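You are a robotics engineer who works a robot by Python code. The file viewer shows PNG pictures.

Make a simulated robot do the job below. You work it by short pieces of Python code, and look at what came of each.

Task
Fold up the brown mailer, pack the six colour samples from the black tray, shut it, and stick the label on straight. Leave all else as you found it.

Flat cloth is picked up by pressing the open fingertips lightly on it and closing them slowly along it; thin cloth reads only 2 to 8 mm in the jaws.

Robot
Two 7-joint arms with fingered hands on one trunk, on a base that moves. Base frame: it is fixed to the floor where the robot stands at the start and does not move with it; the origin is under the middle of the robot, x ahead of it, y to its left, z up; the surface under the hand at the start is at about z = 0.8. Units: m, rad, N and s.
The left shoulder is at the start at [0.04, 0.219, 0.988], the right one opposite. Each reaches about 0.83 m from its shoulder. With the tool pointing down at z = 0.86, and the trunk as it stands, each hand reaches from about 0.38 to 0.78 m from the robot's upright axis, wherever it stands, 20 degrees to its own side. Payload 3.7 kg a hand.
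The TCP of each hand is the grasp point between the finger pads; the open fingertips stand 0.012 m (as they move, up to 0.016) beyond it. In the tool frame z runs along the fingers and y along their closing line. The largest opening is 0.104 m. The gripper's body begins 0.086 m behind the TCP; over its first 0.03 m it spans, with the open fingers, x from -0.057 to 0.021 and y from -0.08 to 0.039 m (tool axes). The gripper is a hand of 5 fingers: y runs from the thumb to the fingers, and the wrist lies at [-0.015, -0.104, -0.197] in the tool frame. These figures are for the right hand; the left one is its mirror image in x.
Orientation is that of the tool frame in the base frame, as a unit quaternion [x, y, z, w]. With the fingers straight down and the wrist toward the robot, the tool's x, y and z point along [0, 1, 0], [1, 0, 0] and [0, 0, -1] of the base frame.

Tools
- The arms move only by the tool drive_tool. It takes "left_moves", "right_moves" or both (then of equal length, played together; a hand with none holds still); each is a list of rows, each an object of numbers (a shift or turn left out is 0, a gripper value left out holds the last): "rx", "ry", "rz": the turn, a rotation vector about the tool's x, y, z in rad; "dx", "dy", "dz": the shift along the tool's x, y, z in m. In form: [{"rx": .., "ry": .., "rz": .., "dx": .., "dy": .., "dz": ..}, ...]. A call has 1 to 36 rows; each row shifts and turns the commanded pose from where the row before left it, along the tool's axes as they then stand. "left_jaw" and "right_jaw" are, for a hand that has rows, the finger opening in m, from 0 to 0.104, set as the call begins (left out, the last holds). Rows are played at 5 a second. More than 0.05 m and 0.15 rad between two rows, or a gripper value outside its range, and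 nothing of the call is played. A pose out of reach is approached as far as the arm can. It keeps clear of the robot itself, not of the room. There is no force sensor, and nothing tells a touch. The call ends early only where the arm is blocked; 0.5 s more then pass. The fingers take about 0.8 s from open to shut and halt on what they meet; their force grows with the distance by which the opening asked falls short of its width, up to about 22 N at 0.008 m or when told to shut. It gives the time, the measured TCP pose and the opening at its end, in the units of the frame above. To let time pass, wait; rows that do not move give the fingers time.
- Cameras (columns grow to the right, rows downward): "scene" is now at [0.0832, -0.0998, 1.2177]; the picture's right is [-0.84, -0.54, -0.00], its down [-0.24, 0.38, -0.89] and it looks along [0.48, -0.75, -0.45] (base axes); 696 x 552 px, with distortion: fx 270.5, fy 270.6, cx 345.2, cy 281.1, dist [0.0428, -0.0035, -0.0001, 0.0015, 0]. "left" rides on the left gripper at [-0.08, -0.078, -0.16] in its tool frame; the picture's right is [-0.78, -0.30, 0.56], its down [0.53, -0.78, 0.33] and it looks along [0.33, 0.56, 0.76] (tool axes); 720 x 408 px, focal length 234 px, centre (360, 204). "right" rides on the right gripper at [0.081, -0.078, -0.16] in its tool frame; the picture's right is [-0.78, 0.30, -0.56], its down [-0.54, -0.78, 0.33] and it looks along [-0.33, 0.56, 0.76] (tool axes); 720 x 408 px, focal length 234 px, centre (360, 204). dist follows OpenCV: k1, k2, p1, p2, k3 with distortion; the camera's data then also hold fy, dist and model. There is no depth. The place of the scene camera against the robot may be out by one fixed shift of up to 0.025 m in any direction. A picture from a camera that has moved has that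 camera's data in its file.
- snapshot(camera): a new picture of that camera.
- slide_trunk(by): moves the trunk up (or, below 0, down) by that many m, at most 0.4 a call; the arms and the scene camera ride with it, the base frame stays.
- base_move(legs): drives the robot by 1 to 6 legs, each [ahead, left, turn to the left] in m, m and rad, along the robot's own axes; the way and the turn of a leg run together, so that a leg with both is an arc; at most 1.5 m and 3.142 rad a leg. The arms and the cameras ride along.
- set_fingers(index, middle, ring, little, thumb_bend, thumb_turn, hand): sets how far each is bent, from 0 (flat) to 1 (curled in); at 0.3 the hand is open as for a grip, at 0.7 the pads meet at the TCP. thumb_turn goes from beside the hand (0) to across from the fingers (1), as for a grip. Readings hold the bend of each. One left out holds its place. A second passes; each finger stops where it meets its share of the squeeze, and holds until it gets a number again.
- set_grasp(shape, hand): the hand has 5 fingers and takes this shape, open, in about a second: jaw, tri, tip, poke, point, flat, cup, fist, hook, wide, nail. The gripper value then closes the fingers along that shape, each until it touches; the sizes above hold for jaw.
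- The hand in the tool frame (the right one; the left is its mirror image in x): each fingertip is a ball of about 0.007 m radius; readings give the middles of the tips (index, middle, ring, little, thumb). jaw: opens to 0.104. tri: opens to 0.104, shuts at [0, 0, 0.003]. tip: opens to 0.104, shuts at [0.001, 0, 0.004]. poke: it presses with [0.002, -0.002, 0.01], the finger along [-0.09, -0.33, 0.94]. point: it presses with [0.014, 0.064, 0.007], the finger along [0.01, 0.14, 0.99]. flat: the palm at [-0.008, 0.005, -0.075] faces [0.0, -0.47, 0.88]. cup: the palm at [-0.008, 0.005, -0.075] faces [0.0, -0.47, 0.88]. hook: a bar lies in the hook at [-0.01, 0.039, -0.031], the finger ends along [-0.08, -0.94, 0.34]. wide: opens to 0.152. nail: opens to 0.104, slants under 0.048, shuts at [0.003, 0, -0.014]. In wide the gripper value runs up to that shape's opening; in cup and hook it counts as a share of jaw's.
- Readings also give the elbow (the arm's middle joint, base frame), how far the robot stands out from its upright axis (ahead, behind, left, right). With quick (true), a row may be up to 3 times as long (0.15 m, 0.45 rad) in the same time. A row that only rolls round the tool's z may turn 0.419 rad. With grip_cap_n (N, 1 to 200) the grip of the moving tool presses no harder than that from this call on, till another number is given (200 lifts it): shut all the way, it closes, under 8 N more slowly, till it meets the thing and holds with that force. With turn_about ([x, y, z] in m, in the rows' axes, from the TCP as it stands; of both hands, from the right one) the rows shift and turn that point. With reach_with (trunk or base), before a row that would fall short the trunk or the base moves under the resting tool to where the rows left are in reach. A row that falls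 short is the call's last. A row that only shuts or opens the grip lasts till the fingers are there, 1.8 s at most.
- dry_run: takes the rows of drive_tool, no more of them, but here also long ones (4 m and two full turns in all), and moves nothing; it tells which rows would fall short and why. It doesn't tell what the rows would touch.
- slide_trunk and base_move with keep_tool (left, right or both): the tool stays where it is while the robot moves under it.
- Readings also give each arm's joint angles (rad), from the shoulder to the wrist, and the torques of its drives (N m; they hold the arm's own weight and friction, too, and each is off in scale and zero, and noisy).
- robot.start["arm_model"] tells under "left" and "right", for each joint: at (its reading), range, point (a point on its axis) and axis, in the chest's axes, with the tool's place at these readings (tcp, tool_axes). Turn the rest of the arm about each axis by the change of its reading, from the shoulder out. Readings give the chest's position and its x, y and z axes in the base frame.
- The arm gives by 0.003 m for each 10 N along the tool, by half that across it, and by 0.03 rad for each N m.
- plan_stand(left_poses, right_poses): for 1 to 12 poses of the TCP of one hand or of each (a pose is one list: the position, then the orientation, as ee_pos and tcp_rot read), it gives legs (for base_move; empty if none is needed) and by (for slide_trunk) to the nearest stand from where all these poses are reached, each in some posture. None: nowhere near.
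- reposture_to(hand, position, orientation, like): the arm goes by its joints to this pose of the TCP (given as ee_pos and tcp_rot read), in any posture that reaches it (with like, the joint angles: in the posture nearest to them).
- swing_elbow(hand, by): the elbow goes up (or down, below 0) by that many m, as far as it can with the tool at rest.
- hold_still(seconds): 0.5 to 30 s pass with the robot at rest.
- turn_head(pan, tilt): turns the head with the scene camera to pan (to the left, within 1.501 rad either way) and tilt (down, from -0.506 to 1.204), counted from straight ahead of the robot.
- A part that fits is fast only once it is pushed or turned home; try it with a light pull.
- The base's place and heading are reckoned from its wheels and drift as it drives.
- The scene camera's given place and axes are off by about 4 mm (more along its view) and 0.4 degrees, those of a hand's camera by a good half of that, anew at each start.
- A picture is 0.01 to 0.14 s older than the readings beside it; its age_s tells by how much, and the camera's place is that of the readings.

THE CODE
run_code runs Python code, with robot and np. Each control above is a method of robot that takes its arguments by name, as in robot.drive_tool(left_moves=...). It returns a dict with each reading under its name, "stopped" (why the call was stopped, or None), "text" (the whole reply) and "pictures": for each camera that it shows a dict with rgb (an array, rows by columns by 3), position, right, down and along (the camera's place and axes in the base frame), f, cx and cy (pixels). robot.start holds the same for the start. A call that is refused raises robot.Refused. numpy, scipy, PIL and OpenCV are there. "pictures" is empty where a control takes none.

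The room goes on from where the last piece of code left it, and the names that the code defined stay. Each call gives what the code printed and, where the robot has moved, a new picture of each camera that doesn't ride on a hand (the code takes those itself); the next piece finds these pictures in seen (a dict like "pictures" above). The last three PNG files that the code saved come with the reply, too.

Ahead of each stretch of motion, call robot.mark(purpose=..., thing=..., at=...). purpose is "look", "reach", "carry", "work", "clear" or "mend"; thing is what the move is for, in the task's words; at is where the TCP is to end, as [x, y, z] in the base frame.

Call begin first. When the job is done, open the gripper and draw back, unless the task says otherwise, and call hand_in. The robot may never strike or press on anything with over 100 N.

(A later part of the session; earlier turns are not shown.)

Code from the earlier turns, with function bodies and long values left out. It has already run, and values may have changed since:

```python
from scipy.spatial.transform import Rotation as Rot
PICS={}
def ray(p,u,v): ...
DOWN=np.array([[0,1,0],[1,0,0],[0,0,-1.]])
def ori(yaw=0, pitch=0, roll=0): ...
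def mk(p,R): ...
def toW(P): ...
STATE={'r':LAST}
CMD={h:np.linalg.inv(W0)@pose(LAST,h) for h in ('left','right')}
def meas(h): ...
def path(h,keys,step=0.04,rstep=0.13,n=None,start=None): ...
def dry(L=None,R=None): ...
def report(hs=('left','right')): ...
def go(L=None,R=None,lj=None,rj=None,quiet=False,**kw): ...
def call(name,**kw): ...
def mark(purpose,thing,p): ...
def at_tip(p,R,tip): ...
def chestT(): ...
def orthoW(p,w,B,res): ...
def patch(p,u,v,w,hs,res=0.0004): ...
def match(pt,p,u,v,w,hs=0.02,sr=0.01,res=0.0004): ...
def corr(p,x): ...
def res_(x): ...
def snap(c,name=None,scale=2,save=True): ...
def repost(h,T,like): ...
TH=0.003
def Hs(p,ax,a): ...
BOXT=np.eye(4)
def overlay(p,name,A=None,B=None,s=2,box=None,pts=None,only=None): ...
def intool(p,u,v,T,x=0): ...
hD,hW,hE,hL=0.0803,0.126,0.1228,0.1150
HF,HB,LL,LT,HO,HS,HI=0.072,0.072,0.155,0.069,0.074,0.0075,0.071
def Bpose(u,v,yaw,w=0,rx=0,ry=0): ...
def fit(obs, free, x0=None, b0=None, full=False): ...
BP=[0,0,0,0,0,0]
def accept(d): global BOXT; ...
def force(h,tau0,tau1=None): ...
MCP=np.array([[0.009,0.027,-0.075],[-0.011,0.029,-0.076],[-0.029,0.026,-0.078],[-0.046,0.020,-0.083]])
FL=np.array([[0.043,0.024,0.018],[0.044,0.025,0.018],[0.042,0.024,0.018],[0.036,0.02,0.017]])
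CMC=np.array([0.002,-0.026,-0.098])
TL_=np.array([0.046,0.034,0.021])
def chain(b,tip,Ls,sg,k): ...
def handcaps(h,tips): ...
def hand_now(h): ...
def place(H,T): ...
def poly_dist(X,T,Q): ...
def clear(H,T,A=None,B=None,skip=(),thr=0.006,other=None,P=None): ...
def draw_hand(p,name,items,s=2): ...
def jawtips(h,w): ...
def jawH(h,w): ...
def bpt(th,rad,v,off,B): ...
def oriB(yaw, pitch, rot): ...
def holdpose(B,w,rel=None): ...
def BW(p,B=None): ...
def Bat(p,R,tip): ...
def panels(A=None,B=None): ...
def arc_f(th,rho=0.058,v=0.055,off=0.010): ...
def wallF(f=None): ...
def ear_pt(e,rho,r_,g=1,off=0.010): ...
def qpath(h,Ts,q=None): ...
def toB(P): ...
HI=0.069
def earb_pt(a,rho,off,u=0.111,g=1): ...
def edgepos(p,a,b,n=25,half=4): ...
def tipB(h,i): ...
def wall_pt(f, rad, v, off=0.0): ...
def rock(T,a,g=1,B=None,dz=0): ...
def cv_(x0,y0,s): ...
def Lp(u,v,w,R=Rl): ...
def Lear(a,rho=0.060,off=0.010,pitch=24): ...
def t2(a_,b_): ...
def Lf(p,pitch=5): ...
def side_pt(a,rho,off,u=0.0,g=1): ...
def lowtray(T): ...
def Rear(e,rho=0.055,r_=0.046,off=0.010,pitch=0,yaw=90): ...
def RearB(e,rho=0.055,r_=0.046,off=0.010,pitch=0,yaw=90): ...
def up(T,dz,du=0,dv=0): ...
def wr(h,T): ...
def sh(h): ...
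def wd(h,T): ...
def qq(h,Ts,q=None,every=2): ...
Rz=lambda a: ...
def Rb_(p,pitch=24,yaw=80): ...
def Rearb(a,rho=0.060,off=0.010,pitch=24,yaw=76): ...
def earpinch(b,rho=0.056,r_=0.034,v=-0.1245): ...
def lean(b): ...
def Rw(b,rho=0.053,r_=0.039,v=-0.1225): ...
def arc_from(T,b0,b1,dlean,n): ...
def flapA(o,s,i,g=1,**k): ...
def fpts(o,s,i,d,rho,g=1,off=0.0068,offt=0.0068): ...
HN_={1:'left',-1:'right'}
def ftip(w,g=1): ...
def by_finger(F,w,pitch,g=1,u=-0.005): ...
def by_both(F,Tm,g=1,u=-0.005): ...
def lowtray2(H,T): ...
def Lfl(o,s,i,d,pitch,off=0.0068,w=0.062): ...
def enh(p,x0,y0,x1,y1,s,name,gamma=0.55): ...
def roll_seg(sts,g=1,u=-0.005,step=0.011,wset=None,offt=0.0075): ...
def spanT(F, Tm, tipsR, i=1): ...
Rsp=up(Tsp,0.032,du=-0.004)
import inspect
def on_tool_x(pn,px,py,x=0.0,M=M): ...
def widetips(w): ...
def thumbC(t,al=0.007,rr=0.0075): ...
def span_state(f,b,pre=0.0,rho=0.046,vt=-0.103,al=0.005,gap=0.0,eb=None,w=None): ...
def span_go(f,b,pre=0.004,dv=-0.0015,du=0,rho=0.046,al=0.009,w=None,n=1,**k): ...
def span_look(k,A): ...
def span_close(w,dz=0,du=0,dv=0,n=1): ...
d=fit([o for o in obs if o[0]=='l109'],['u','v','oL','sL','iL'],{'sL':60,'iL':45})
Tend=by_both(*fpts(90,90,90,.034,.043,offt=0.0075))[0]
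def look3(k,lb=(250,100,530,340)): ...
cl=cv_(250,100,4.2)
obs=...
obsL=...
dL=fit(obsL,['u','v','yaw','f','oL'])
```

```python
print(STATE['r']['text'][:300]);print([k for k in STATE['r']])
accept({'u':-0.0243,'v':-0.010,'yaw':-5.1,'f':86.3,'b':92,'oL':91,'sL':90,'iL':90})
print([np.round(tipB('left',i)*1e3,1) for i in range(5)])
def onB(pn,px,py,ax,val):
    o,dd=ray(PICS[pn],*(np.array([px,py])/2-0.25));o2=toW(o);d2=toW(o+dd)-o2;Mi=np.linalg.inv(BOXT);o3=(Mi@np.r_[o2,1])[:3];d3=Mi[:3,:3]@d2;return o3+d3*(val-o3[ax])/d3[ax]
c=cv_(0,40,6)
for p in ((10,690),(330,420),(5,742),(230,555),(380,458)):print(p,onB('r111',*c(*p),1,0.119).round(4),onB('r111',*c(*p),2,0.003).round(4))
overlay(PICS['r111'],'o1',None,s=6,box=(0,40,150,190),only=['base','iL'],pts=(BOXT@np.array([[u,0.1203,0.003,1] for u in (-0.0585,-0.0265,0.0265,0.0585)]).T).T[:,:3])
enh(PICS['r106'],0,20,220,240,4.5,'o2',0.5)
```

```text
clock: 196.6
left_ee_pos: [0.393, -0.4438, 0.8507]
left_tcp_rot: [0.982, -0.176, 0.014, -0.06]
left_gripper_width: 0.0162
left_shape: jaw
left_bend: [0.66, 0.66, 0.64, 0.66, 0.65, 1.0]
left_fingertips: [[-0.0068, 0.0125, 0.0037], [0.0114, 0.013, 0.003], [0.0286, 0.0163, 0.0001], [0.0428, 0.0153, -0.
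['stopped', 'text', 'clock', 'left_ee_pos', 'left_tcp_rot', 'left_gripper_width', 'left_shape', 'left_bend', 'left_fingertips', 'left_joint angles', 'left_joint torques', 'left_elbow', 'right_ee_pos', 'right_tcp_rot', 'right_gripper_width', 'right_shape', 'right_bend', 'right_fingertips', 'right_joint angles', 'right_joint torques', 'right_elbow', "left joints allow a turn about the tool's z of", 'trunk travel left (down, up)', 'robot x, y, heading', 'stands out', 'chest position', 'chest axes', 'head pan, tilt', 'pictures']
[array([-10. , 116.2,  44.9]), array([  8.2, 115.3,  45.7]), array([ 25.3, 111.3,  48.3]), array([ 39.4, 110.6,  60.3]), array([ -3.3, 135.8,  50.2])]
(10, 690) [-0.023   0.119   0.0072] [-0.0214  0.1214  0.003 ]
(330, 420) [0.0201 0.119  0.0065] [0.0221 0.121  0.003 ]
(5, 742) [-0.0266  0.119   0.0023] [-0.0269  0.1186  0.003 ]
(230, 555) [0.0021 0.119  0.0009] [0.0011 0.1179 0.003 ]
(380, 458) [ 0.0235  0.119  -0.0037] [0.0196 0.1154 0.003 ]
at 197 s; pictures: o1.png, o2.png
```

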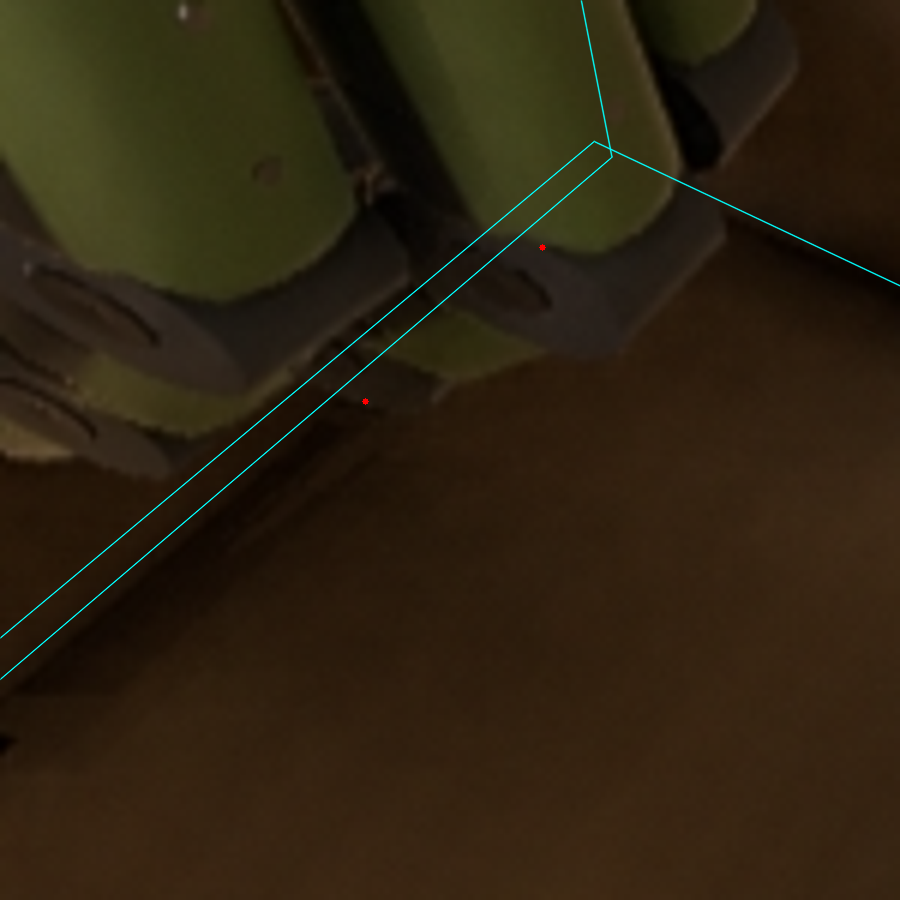

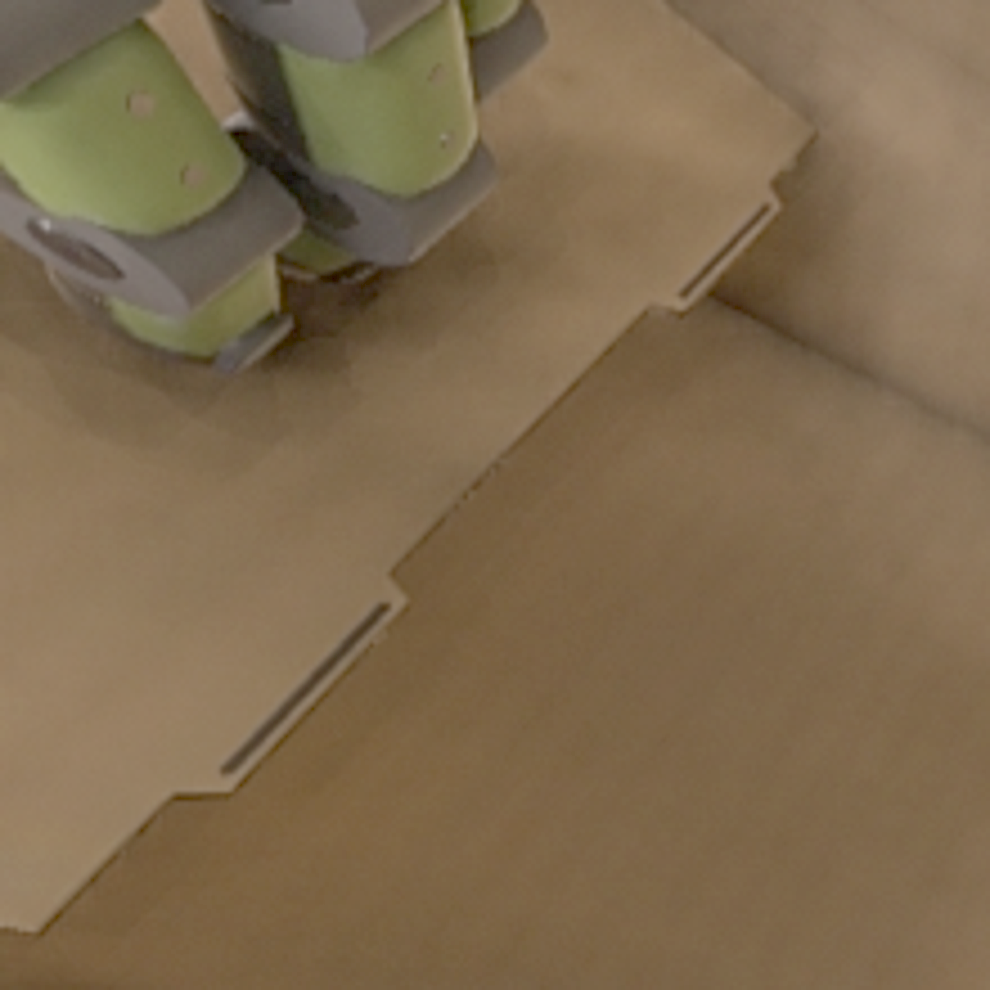

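```python
KEYS0=set(STATE['r'])|{"right joints allow a turn about the tool's z of"}
_drive=robot.drive_tool
def news(r=None):
    r=r or STATE['r'];x={k:v for k,v in r.items() if k not in KEYS0}
    ex=[l for l in r['text'].split('\n') if l.split(':')[0] not in KEYS0]
    if x or ex:print('NEWS',x,ex)
news()
def rot_about(T,pB,axis,deg):
    p=(BOXT@np.r_[pB,1])[:3];R=Rot.from_rotvec(BOXT[:3,:3]@np.array(axis,float)*np.radians(deg)).as_matrix();return mk(p+R@(T[:3,3]-p),R@T[:3,:3])
T1=up(CMD['left'],0,0,-0.002)
T2=up(rot_about(T1,[0,0.129,0.05],[1,0,0],7),-0.014)
print(np.round(Rot.from_matrix((np.linalg.inv(BOXT)@T2)[:3,:3]@DOWN.T).as_euler('ZXY',degrees=True),1),clear(hand_now('left'),T2,other=(hand_now('right'),meas('right'))))
mark('work','left inner wall of the mailer (press its tabs home)',up(T1,-0.004)[:3,3])
go(L=path('left',[up(T1,-0.003),T2],n=3),lj=0.004);news()
print([np.round(tipB('left',i)*1e3,1) for i in range(5)])
look3(112);enh(PICS['r112'],0,40,150,190,6,'o1',0.45);enh(PICS['s112'],255,295,335,380,11,'o3',0.5)
```

```text
[-91.2  -0.1  14.6] {'i2-efL': -2, 't1-efL': 3, 't2-efL': 4, 'm2-ebL': 0, 'r2-ebL': 4, 't1-ebL': 4, 't2-ebL': 5, 'i2-oL': 1, 'm2-oL': 2, 'r2-oL': 6, 't1-oL': 0, 't2-oL': 1, 't1-sL': 0, 'i2-iL': -7, 'm2-iL': -6, 'r2-iL': -2, 'l2-iL': 1}
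left pos [-0.0174  0.1153  0.0425] err mm [-1.3 -3.4  9.3] rot 0.02 w 0.0139 q [ 1.08  0.72 -1.14  1.91  1.42 -1.4  -0.46] elb [-0.12  0.43  0.21]
   tips [[-24.6, 107.5, 39.8], [-7.1, 105.4, 38.6], [9.4, 102.4, 41.4], [22.6, 96.0, 51.9], [-16.0, 124.2, 43.8]]
[array([-10.8, 117. ,  41.3]), array([  6.8, 116.5,  40.1]), array([ 23.6, 115. ,  42.9]), array([ 37.3, 109.7,  53.4]), array([ -3.7, 134.4,  45.3])]
at 198 s; pictures: scene, o2.png, o1.png, o3.png
```

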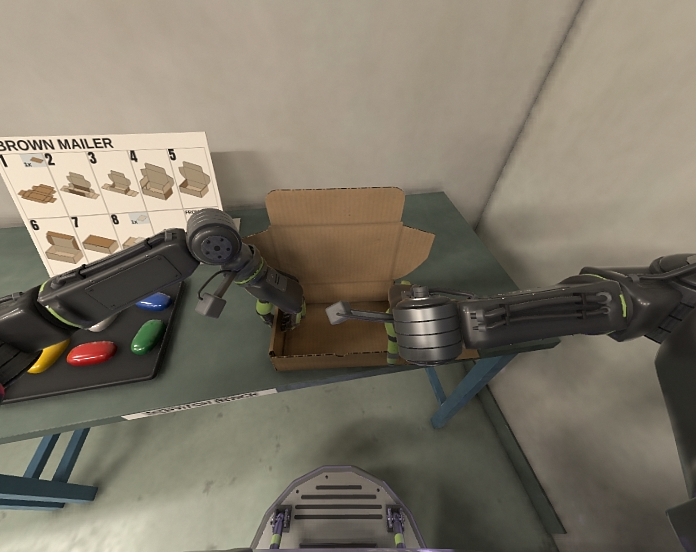

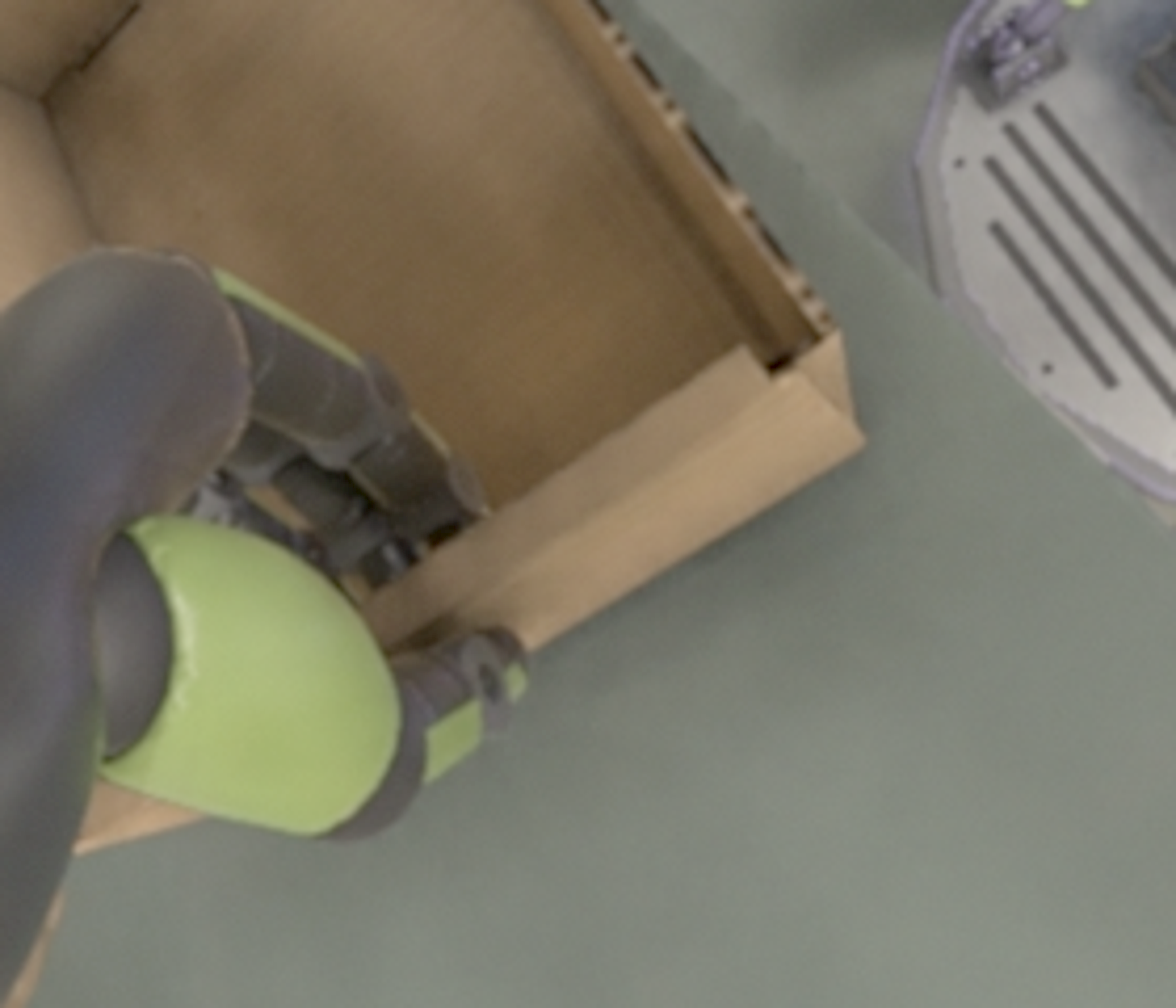

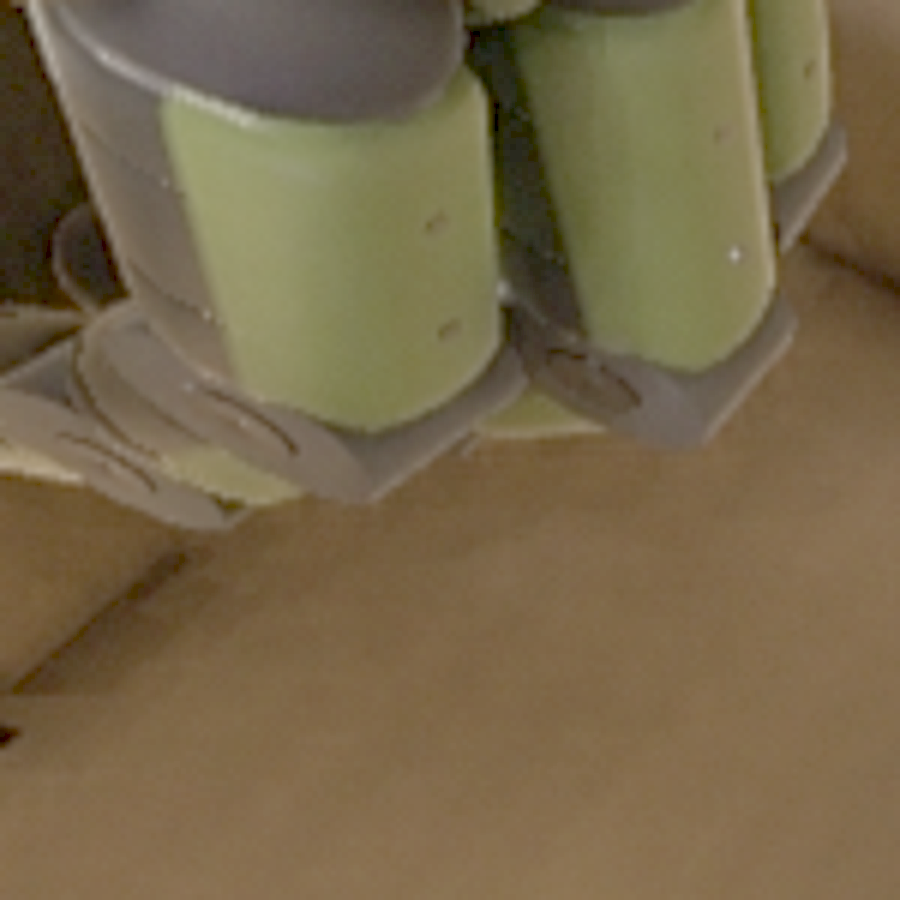

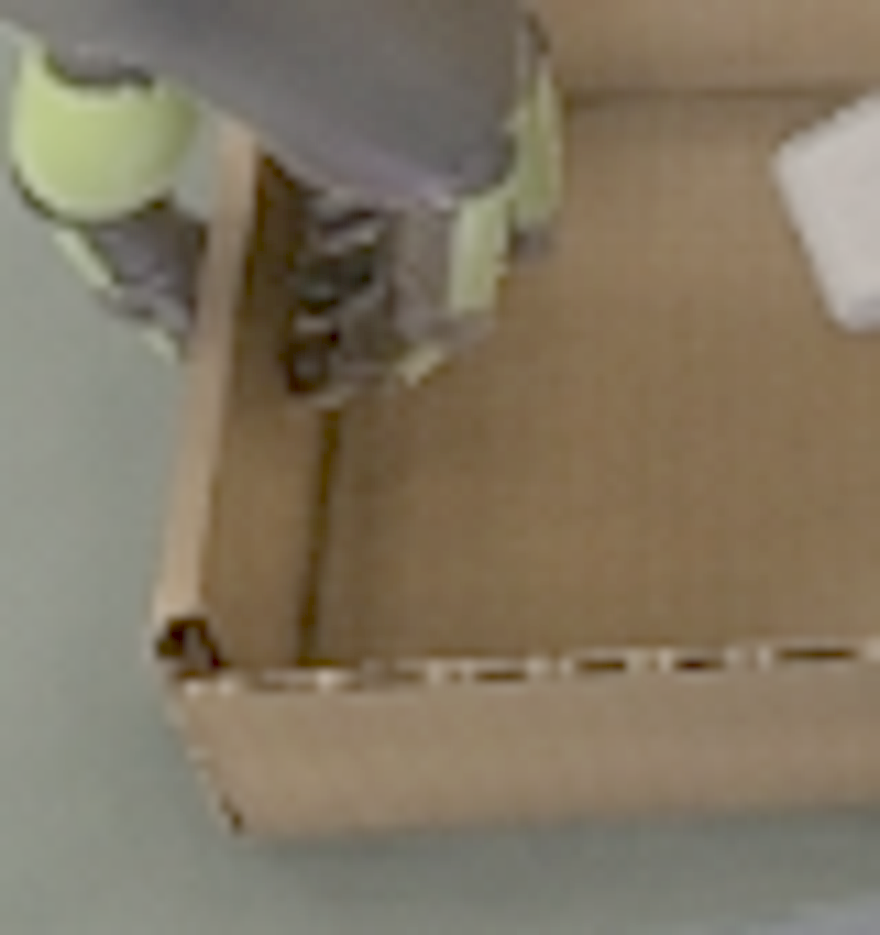

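```python
M=meas('left');T=rot_about(M,[0,0.125,0.045],[1,0,0],-12);T=up(T,0.006)
mark('clear','left inner wall of the mailer (see that it holds)',T[:3,3])
go(L=[M]+path('left',[T],n=2,start=M),lj=0.032);news()
print([np.round(tipB('left',i)*1e3,1) for i in range(5)])
look3(113);enh(PICS['r113'],0,40,150,190,6,'o1',0.45);enh(PICS['s113'],255,295,335,380,11,'o3',0.5)
```

```text
left pos [-0.0194  0.1134  0.0478] err mm [-2.  -1.6 -0.6] rot 0.007 w 0.0356 q [ 0.97  0.83 -1.04  1.94  1.54 -1.23 -0.59] elb [-0.14  0.46  0.2 ]
   tips [[-27.9, 86.7, 42.6], [-11.5, 84.5, 43.3], [5.9, 88.1, 48.0], [19.3, 83.3, 59.4], [-16.4, 137.0, 45.0]]
[array([-12.2,  96. ,  44.1]), array([ 4.3, 95.2, 44.8]), array([ 21.4, 100.4,  49.5]), array([35.1, 96.8, 60.9]), array([ -5.2, 147.2,  46.5])]
at 199 s; pictures: scene, o2.png, o1.png, o3.png
```

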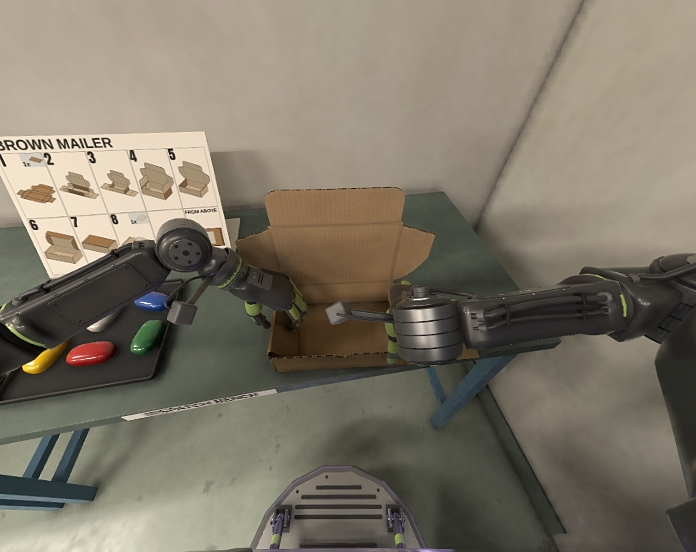

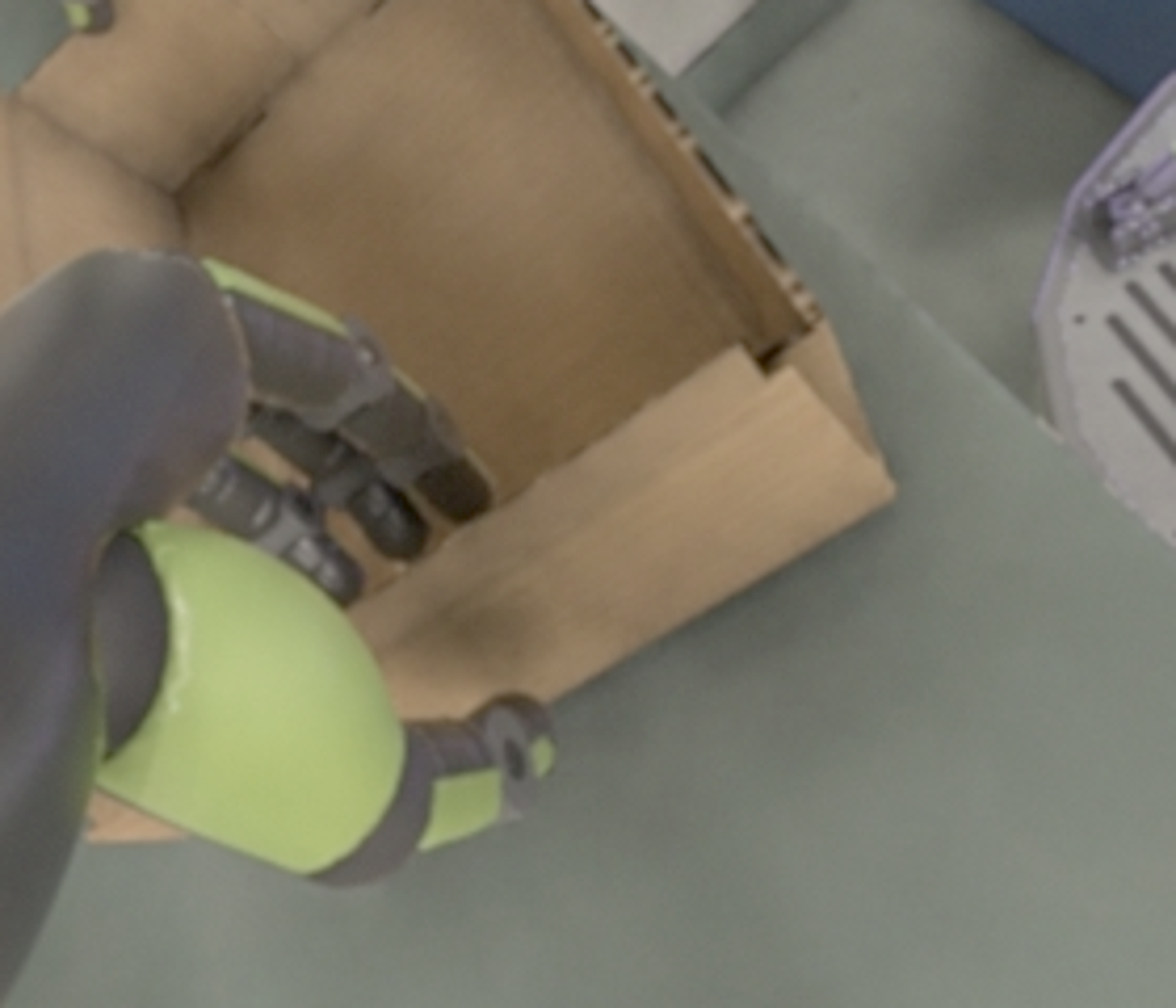

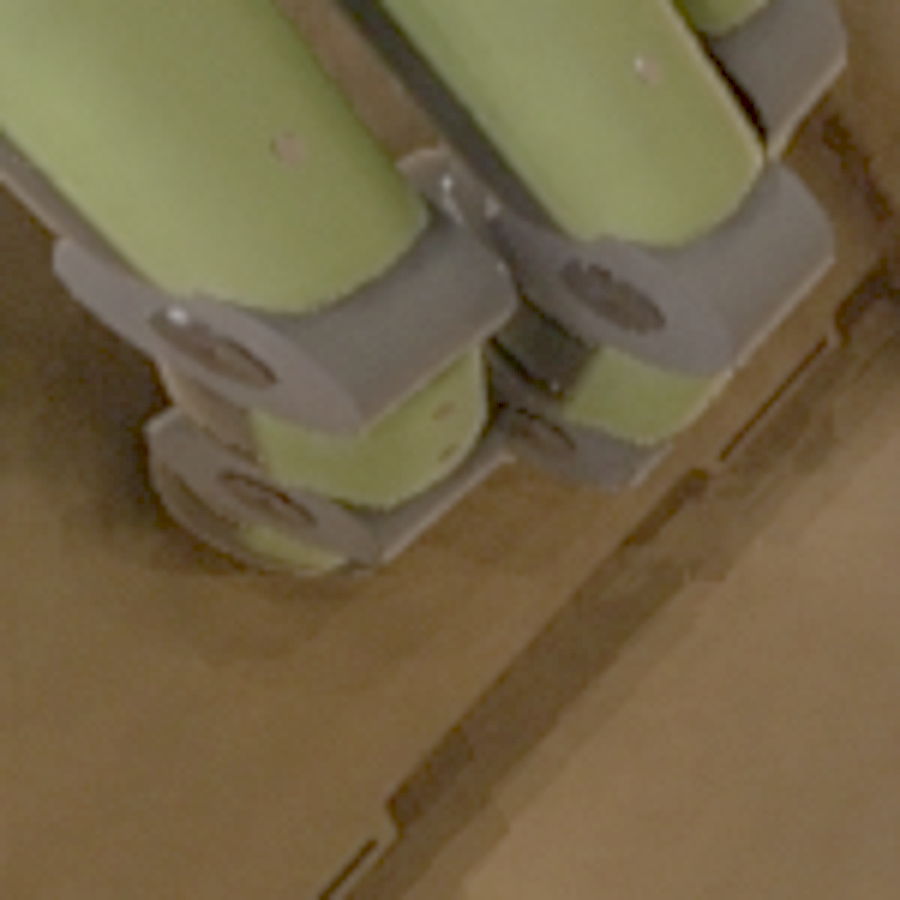

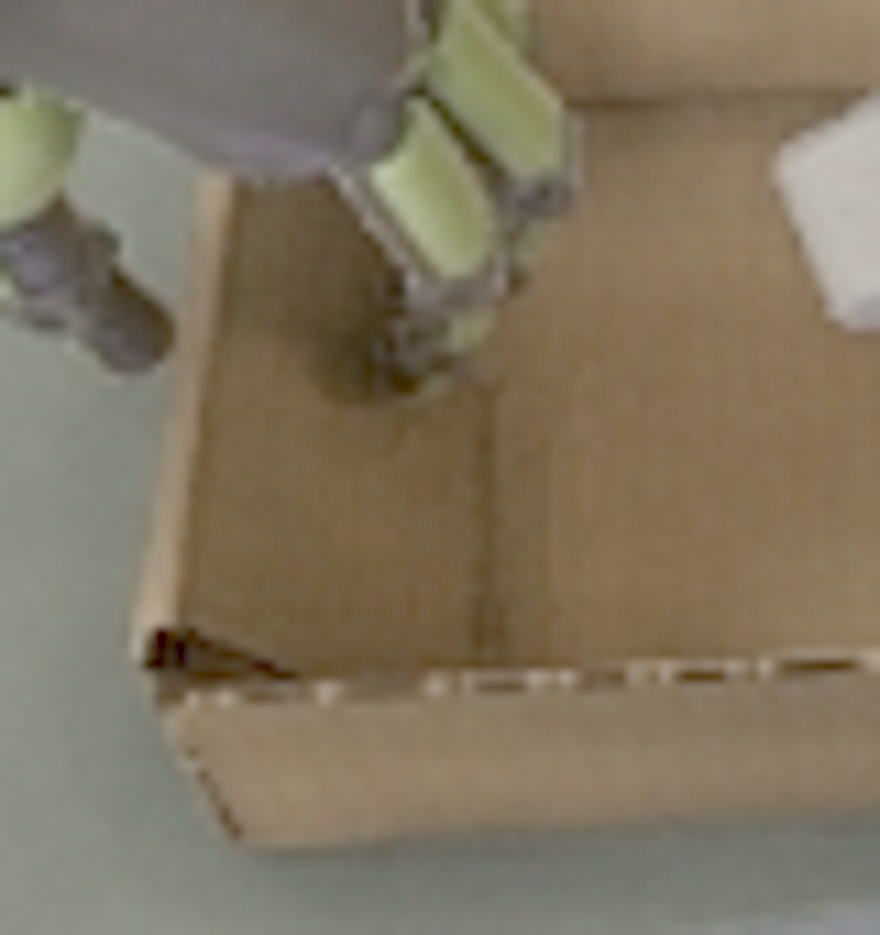

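```python
print(MCP,FL,CMC,TL_)
M101=Rsp.copy();M101[:3,3]=[-0.0681,-0.1055,0.0977]
t=np.array([[-42.1,-106.1,98.1],[-47.4,-123.3,98.1],[-52.3,-139.2,102.0],[-56.9,-152.7,114.2],[-91.4,-98.4,90.3]])/1e3
tt=(t-M101[:3,3])@M101[:3,:3];print(tt.round(4))
J=chain(MCP[0],tt[0],FL[0],1,0.7);Jt=chain(CMC,tt[4],TL_,-1,2.0);print(np.round(J,4),np.round(Jt,4))
pts=np.vstack([J,Jt])@M101[:3,:3].T+M101[:3,3]
overlay(PICS['l101'],'o1',None,s=7,box=(255,0,385,130),only=[],pts=pts)
enh(PICS['l101'],255,0,385,130,7,'o2',0.5)
```

```text
[[ 0.009  0.027 -0.075]
 [-0.011  0.029 -0.076]
 [-0.029  0.026 -0.078]
 [-0.046  0.02  -0.083]] [[0.043 0.024 0.018]
 [0.044 0.025 0.018]
 [0.042 0.024 0.018]
 [0.036 0.02  0.017]] [ 0.002 -0.026 -0.098] [0.046 0.034 0.021]
[[ 0.0066  0.0248  0.004 ]
 [-0.0114  0.0245  0.004 ]
 [-0.028   0.0249  0.0001]
 [-0.0423  0.0263 -0.012 ]
 [ 0.0004 -0.0253  0.003 ]]
[[ 0.009   0.027  -0.075 ]
 [ 0.0078  0.0404 -0.0342]
 [ 0.0071  0.0351 -0.0108]
 [ 0.0066  0.0248  0.004 ]] [[ 0.002  -0.026  -0.098 ]
 [ 0.0013 -0.0258 -0.052 ]
 [ 0.0007 -0.0256 -0.018 ]
 [ 0.0004 -0.0253  0.003 ]]
at 199 s; pictures: o1.png, o2.png
```

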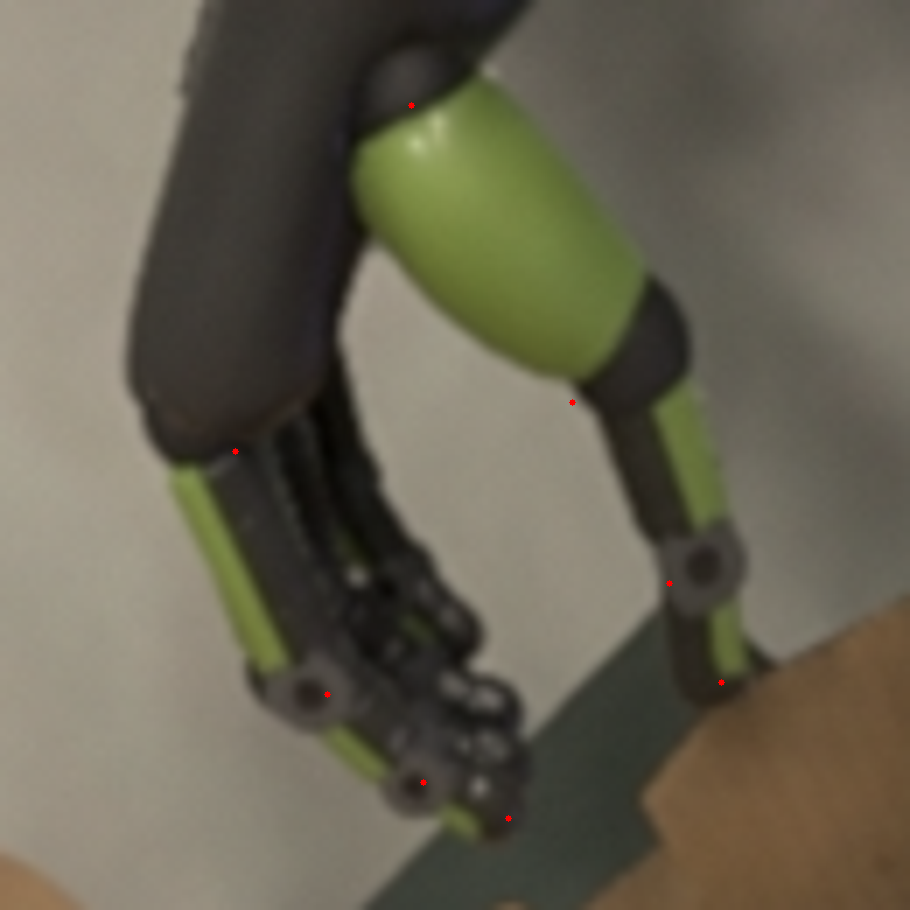

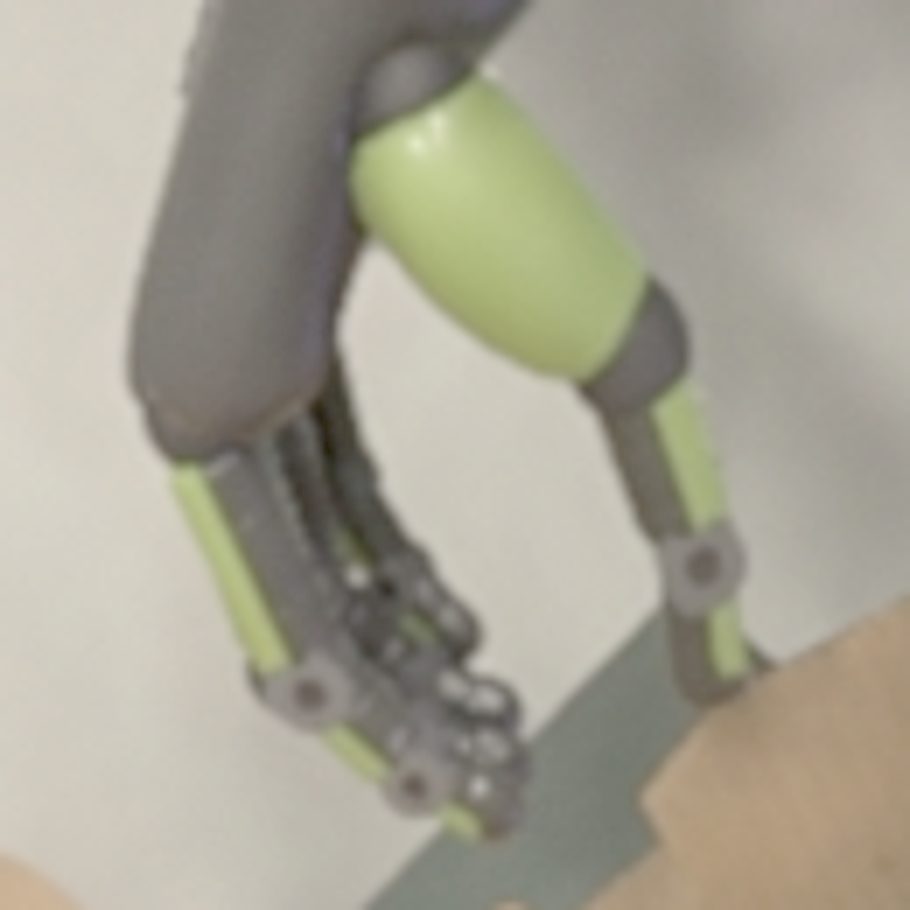

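```python
AC={'oL':90,'sL':90,'iL':90,'f':88,'b':90}
def wrap(p,w=0.008,g=1,u=-0.005,vf=0.1135,verbose=True):
    h=HN_[g];t=jawtips(h,w);H=handcaps(h,t);R=ori(-90*g,p);tip=ftip(w,g)[0]
    def top_gap(z):
        T=at_tip([u,g*vf,z],R,tip);X=place(H,T);dv=np.maximum(np.abs(g*X[:,1]-0.124)-0.0055,0);dz=X[:,2]-0.0785
        m=np.array([n[0] in 'imrlp' and n[-1]!='2' for n in H[0]])&(dz>-0.004);d=np.hypot(dv,np.maximum(dz,0))-H[2];i=np.where(m)[0][d[m].argmin()];return d[i],H[0][i],X[i],T,{n:round(d[m&(H[0]==n)].min()*1e3,1) for n in set(H[0][m]) if d[m&(H[0]==n)].min()<0.006}
    zs=np.linspace(0.06,0.0,121);z=next((z for z in zs if top_gap(z)[0]<=0),0);d,n,x,T,o=top_gap(z)
    if verbose:print(p,'tip z',round(z,4),n,x.round(4),'TCP',T[:3,3].round(4),'thumb',(T@np.r_[t[4],1])[:3].round(4),'wrist',(T@np.r_[0.015*g,-0.104,-0.197,1])[:3].round(3),{str(k):float(v) for k,v in o.items()})
    return BOXT@T
for p in (25,30,35,40,45,50,55):T=wrap(p)
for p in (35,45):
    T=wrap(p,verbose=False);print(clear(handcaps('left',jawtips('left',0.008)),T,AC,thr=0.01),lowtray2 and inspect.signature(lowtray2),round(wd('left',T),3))
```

```text
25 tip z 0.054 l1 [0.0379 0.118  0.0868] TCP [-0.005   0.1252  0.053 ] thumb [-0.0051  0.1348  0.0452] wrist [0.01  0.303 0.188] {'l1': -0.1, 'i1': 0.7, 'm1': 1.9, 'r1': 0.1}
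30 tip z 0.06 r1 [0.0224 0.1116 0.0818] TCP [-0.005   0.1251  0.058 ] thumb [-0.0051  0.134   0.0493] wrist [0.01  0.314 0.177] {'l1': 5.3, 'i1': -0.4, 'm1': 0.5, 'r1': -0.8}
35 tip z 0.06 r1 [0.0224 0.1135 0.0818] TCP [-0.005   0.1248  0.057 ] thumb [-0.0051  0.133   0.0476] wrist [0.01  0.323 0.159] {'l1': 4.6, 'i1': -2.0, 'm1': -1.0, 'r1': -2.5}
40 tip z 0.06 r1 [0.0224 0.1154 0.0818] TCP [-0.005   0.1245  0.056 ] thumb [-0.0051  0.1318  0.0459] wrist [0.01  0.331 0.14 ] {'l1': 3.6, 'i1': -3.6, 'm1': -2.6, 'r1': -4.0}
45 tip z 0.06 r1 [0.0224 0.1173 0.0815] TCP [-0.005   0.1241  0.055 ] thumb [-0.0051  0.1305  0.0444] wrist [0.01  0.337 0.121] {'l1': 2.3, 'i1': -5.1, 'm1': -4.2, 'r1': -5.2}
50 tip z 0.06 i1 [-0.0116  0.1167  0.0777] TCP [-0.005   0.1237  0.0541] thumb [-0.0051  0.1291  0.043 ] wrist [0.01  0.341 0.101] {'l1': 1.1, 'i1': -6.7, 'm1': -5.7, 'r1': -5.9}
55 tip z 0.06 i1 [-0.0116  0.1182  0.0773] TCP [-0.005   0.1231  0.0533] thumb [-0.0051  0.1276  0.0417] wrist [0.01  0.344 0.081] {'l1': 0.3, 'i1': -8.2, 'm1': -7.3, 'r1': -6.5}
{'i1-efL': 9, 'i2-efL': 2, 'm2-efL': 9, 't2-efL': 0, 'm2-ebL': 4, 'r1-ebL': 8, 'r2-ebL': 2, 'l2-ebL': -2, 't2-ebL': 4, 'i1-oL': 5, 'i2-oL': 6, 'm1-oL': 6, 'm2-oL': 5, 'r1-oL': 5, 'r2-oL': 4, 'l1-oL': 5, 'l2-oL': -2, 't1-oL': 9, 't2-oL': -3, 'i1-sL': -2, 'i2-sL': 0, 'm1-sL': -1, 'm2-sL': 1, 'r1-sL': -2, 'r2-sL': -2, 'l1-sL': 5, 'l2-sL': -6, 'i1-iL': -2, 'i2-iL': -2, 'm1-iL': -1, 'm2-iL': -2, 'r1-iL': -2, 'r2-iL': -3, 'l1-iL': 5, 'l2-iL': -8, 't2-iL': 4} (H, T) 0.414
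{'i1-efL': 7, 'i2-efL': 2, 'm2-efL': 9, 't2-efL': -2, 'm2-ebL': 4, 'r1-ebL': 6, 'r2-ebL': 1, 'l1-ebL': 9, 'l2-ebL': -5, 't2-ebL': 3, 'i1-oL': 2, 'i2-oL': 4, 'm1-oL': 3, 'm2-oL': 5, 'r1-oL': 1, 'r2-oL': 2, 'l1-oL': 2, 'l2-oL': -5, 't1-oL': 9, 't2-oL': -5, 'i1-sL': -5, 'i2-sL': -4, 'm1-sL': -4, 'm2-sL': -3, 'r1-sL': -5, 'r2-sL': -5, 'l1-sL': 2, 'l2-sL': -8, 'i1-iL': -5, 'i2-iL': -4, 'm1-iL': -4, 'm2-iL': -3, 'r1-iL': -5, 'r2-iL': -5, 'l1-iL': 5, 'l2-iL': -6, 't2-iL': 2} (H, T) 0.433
at 199 s; pictures: none, as the robot has not moved
```

```python
def wrap(p,w=0.008,g=1,u=-0.005,vf=0.1135,verbose=True):
    h=HN_[g];t=jawtips(h,w);H=handcaps(h,t);R=ori(-90*g,p);tip=ftip(w,g)[0]
    def top_gap(z):
        T=at_tip([u,g*vf,z],R,tip);X=place(H,T);dv=np.maximum(np.abs(g*X[:,1]-0.124)-0.0055,0);dz=X[:,2]-0.0785
        m=np.array([n[0] in 'imrlp' and n[-1]!='2' for n in H[0]])&(dz>-0.004);d=np.hypot(dv,np.maximum(dz,0))-H[2];i=np.where(m)[0][d[m].argmin()];return d[i],H[0][i],X[i],T,{n:round(d[m&(H[0]==n)].min()*1e3,1) for n in set(H[0][m]) if d[m&(H[0]==n)].min()<0.006}
    for z in (0.05,0.045,0.04,0.035,0.03,0.025,0.02):
        d,n,x,T,o=top_gap(z);print(p,z,'TCP',T[:3,3].round(4),'thumb',(T@np.r_[t[4],1])[:3].round(4),'little',(T@np.r_[t[3],1])[:3].round(4),{str(k):float(v) for k,v in sorted(o.items())})
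for p in (15,20,25,30,35):wrap(p)
```

```text
15 0.05 TCP [-0.005   0.1252  0.051 ] thumb [-0.0051  0.136   0.045 ] little [0.037  0.1147 0.0663] {'i1': 5.0, 'l1': -0.7, 'r1': 4.4}
15 0.045 TCP [-0.005   0.1252  0.046 ] thumb [-0.0051  0.136   0.04  ] little [0.037  0.1147 0.0613] {'i1': 5.5, 'l1': -2.2, 'r1': 4.9}
15 0.04 TCP [-0.005   0.1252  0.041 ] thumb [-0.0051  0.136   0.035 ] little [0.037  0.1147 0.0563] {'i0': 5.4, 'l0': 5.8, 'l1': -2.6, 'r1': 5.3}
15 0.035 TCP [-0.005   0.1252  0.036 ] thumb [-0.0051  0.136   0.03  ] little [0.037  0.1147 0.0513] {'i0': 3.6, 'l0': 1.2, 'l1': -2.9, 'm0': 5.6, 'r0': 4.4, 'r1': 5.7}
15 0.03 TCP [-0.005   0.1252  0.031 ] thumb [-0.0051  0.136   0.025 ] little [0.037  0.1147 0.0463] {'i0': 1.7, 'l0': -2.9, 'l1': -3.3, 'm0': 3.7, 'r0': 2.6}
15 0.025 TCP [-0.005   0.1252  0.026 ] thumb [-0.0051  0.136   0.02  ] little [0.037  0.1147 0.0413] {'i0': -0.1, 'l0': -4.7, 'l1': -3.7, 'm0': 2.0, 'r0': 0.6}
15 0.02 TCP [-0.005   0.1252  0.021 ] thumb [-0.0051  0.136   0.015 ] little [0.037  0.1147 0.0363] {'i0': -1.5, 'l0': -7.0, 'm0': 0.5, 'r0': -1.5}
20 0.05 TCP [-0.005   0.1252  0.05  ] thumb [-0.0051  0.1355  0.0431] little [0.037  0.1161 0.0661] {'i1': 2.7, 'l1': -2.8, 'm1': 4.1, 'r1': 2.2}
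20 0.045 TCP [-0.005   0.1252  0.045 ] thumb [-0.0051  0.1355  0.0381] little [0.037  0.1161 0.0611] {'i0': 4.2, 'i1': 2.8, 'l1': -5.1, 'm1': 4.3, 'r1': 2.2}
20 0.04 TCP [-0.005   0.1252  0.04  ] thumb [-0.0051  0.1355  0.0331] little [0.037  0.1161 0.0561] {'i0': 2.2, 'i1': 2.9, 'l0': 4.9, 'l1': -5.9, 'm0': 4.2, 'm1': 4.6, 'r0': 3.1, 'r1': 2.2}
20 0.035 TCP [-0.005   0.1252  0.035 ] thumb [-0.0051  0.1355  0.0281] little [0.037  0.1161 0.0511] {'i0': -0.2, 'i1': 3.0, 'l0': -0.1, 'l1': -6.7, 'm0': 1.8, 'm1': 4.9, 'r0': 1.0, 'r1': 2.2}
20 0.03 TCP [-0.005   0.1252  0.03  ] thumb [-0.0051  0.1355  0.0231] little [0.037  0.1161 0.0461] {'i0': -2.4, 'l0': -5.1, 'l1': -7.5, 'm0': -0.4, 'r0': -1.4, 'r1': 2.2}
20 0.025 TCP [-0.005   0.1252  0.025 ] thumb [-0.0051  0.1355  0.0181] little [0.037  0.1161 0.0411] {'i0': -4.1, 'l0': -9.3, 'l1': -8.3, 'm0': -2.1, 'r0': -4.0}
20 0.02 TCP [-0.005   0.1252  0.02  ] thumb [-0.0051  0.1355  0.0131] little [0.037  0.1161 0.0361] {'i0': -5.9, 'l0': -9.5, 'm0': -4.2, 'r0': -6.1}
25 0.05 TCP [-0.005   0.1252  0.049 ] thumb [-0.0051  0.1348  0.0412] little [0.037  0.1175 0.0658] {'i0': 5.6, 'i1': 0.4, 'l1': -4.1, 'm1': 1.7, 'r1': -0.1}
25 0.045 TCP [-0.005   0.1252  0.044 ] thumb [-0.0051  0.1348  0.0362] little [0.037  0.1175 0.0608] {'i0': 1.6, 'i1': 0.1, 'l1': -8.0, 'm0': 3.5, 'm1': 1.5, 'r0': 4.2, 'r1': -0.5}
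25 0.04 TCP [-0.005   0.1252  0.039 ] thumb [-0.0051  0.1348  0.0312] little [0.037  0.1175 0.0558] {'i0': -1.1, 'i1': -0.3, 'l0': 4.2, 'l1': -8.5, 'm0': 0.9, 'm1': 1.4, 'r0': 0.2, 'r1': -1.0}
25 0.035 TCP [-0.005   0.1252  0.034 ] thumb [-0.0051  0.1348  0.0262] little [0.037  0.1175 0.0508] {'i0': -3.8, 'i1': -0.6, 'l0': -0.8, 'l1': -8.5, 'm0': -1.8, 'm1': 1.2, 'r0': -2.5, 'r1': -1.5}
25 0.03 TCP [-0.005   0.1252  0.029 ] thumb [-0.0051  0.1348  0.0212] little [0.037  0.1175 0.0458] {'i0': -5.7, 'l0': -5.8, 'l1': -8.5, 'm0': -3.9, 'r0': -5.5, 'r1': -1.7}
25 0.025 TCP [-0.005   0.1252  0.024 ] thumb [-0.0051  0.1348  0.0162] little [0.037  0.1175 0.0408] {'i0': -7.8, 'l0': -9.5, 'l1': -8.5, 'm0': -6.1, 'r0': -7.5}
25 0.02 TCP [-0.005   0.1252  0.019 ] thumb [-0.0051  0.1348  0.0112] little [0.037  0.1175 0.0358] {'i0': -9.5, 'l0': -9.5, 'm0': -9.3, 'r0': -9.3}
30 0.05 TCP [-0.005   0.1251  0.048 ] thumb [-0.0051  0.134   0.0393] little [0.037  0.1189 0.0654] {'i0': 4.1, 'i1': -1.9, 'l1': -4.7, 'm0': 5.6, 'm1': -0.7, 'r1': -2.6}
30 0.045 TCP [-0.005   0.1251  0.043 ] thumb [-0.0051  0.134   0.0343] little [0.037  0.1189 0.0604] {'i0': -0.5, 'i1': -2.7, 'l1': -8.5, 'm0': 1.2, 'm1': -1.3, 'r0': 2.7, 'r1': -3.4}
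30 0.04 TCP [-0.005   0.1251  0.038 ] thumb [-0.0051  0.134   0.0293] little [0.037  0.1189 0.0554] {'i0': -4.3, 'i1': -3.5, 'l0': 3.2, 'l1': -8.5, 'm0': -2.3, 'm1': -1.9, 'r0': -2.0, 'r1': -4.3}
30 0.035 TCP [-0.005   0.1251  0.033 ] thumb [-0.0051  0.134   0.0243] little [0.037  0.1189 0.0504] {'i0': -6.5, 'i1': -4.2, 'l0': -1.8, 'l1': -8.5, 'm0': -4.8, 'm1': -2.5, 'r0': -6.1, 'r1': -5.1}
30 0.03 TCP [-0.005   0.1251  0.028 ] thumb [-0.0051  0.134   0.0193] little [0.037  0.1189 0.0454] {'i0': -8.8, 'l0': -6.8, 'l1': -8.5, 'm0': -7.1, 'r0': -7.9, 'r1': -5.7}
30 0.025 TCP [-0.005   0.1251  0.023 ] thumb [-0.0051  0.134   0.0143] little [0.037  0.1189 0.0404] {'i0': -9.5, 'l0': -9.5, 'l1': -8.5, 'm0': -9.5, 'r0': -9.5}
30 0.02 TCP [-0.005   0.1251  0.018 ] thumb [-0.0051  0.134   0.0093] little [0.037  0.1189 0.0354] {'i0': -9.5, 'l0': -8.0, 'm0': -9.5, 'r0': -9.5}
35 0.05 TCP [-0.005   0.1248  0.047 ] thumb [-0.0051  0.133   0.0376] little [0.037  0.1202 0.0649] {'i0': 3.2, 'i1': -4.3, 'l1': -5.4, 'm0': 4.5, 'm1': -3.1, 'r1': -4.8}
35 0.045 TCP [-0.005   0.1248  0.042 ] thumb [-0.0051  0.133   0.0326] little [0.037  0.1202 0.0599] {'i0': -1.8, 'i1': -5.5, 'l1': -8.5, 'm0': -0.4, 'm1': -4.1, 'r0': 2.0, 'r1': -5.9}
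35 0.04 TCP [-0.005   0.1248  0.037 ] thumb [-0.0051  0.133   0.0276] little [0.037  0.1202 0.0549] {'i0': -6.7, 'i1': -6.6, 'l0': 2.0, 'l1': -8.5, 'm0': -5.0, 'm1': -5.1, 'r0': -3.0, 'r1': -7.2}
35 0.035 TCP [-0.005   0.1248  0.032 ] thumb [-0.0051  0.133   0.0226] little [0.037  0.1202 0.0499] {'i0': -8.8, 'i1': -7.8, 'l0': -2.8, 'l1': -8.5, 'm0': -7.2, 'm1': -6.2, 'r0': -8.0, 'r1': -8.4}
35 0.03 TCP [-0.005   0.1248  0.027 ] thumb [-0.0051  0.133   0.0176] little [0.037  0.1202 0.0449] {'i0': -9.5, 'l0': -6.8, 'l1': -8.2, 'm0': -9.5, 'r0': -9.5, 'r1': -8.5}
35 0.025 TCP [-0.005   0.1248  0.022 ] thumb [-0.0051  0.133   0.0126] little [0.037  0.1202 0.0399] {'i0': -9.5, 'l0': -7.2, 'l1': -6.2, 'm0': -9.5, 'r0': -9.2}
35 0.02 TCP [-0.005   0.1248  0.017 ] thumb [-0.0051  0.133   0.0076] little [0.037  0.1202 0.0349] {'i0': -9.2, 'l0': 0.9, 'm0': -9.5, 'r0': -7.1}
at 199 s; pictures: none, as the robot has not moved
```

```python
def pinchT(p,z,g=1,u=-0.005,v=0.1245):return BOXT@mk([u,g*v,z],ori(-90*g,p))
Tp=pinchT(22,0.050)
P=path('left',[Tp],step=0.012,rstep=0.12);Pr=[up(CMD['right'],0,0.0025*s) for s in np.linspace(0,1,len(P)+1)[1:]]
mark('mend','left inner wall of the mailer (pinch it flat again)',Tp[:3,3])
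go(L=P,R=Pr,quiet=True);news()
go(L=[Tp],lj=0.0);news()
print([np.round(tipB('left',i)*1e3,1) for i in range(5)])
look3(114);enh(PICS['r114'],0,40,150,190,6,'o1',0.45);enh(PICS['s114'],255,295,335,380,11,'o3',0.5)
```

```text
left pos [-0.0201  0.1131  0.0466] err mm [-1.9 -1.4 -1.9] rot 0.004 w 0.0185 q [ 0.69  0.93 -0.84  1.86  1.92 -0.99 -1.01] elb [-0.19  0.49  0.17]
   tips [[-27.5, 100.4, 49.4], [-10.3, 98.2, 49.6], [5.9, 98.4, 52.4], [22.2, 96.7, 64.6], [-19.5, 119.4, 43.8]]
[array([-13. , 109.6,  50.9]), array([  4.3, 109. ,  51.1]), array([ 20.4, 110.6,  53.9]), array([ 36.8, 110.4,  66.1]), array([ -6.7, 129.3,  45.3])]
at 202 s; pictures: scene, o2.png, o1.png, o3.png
```

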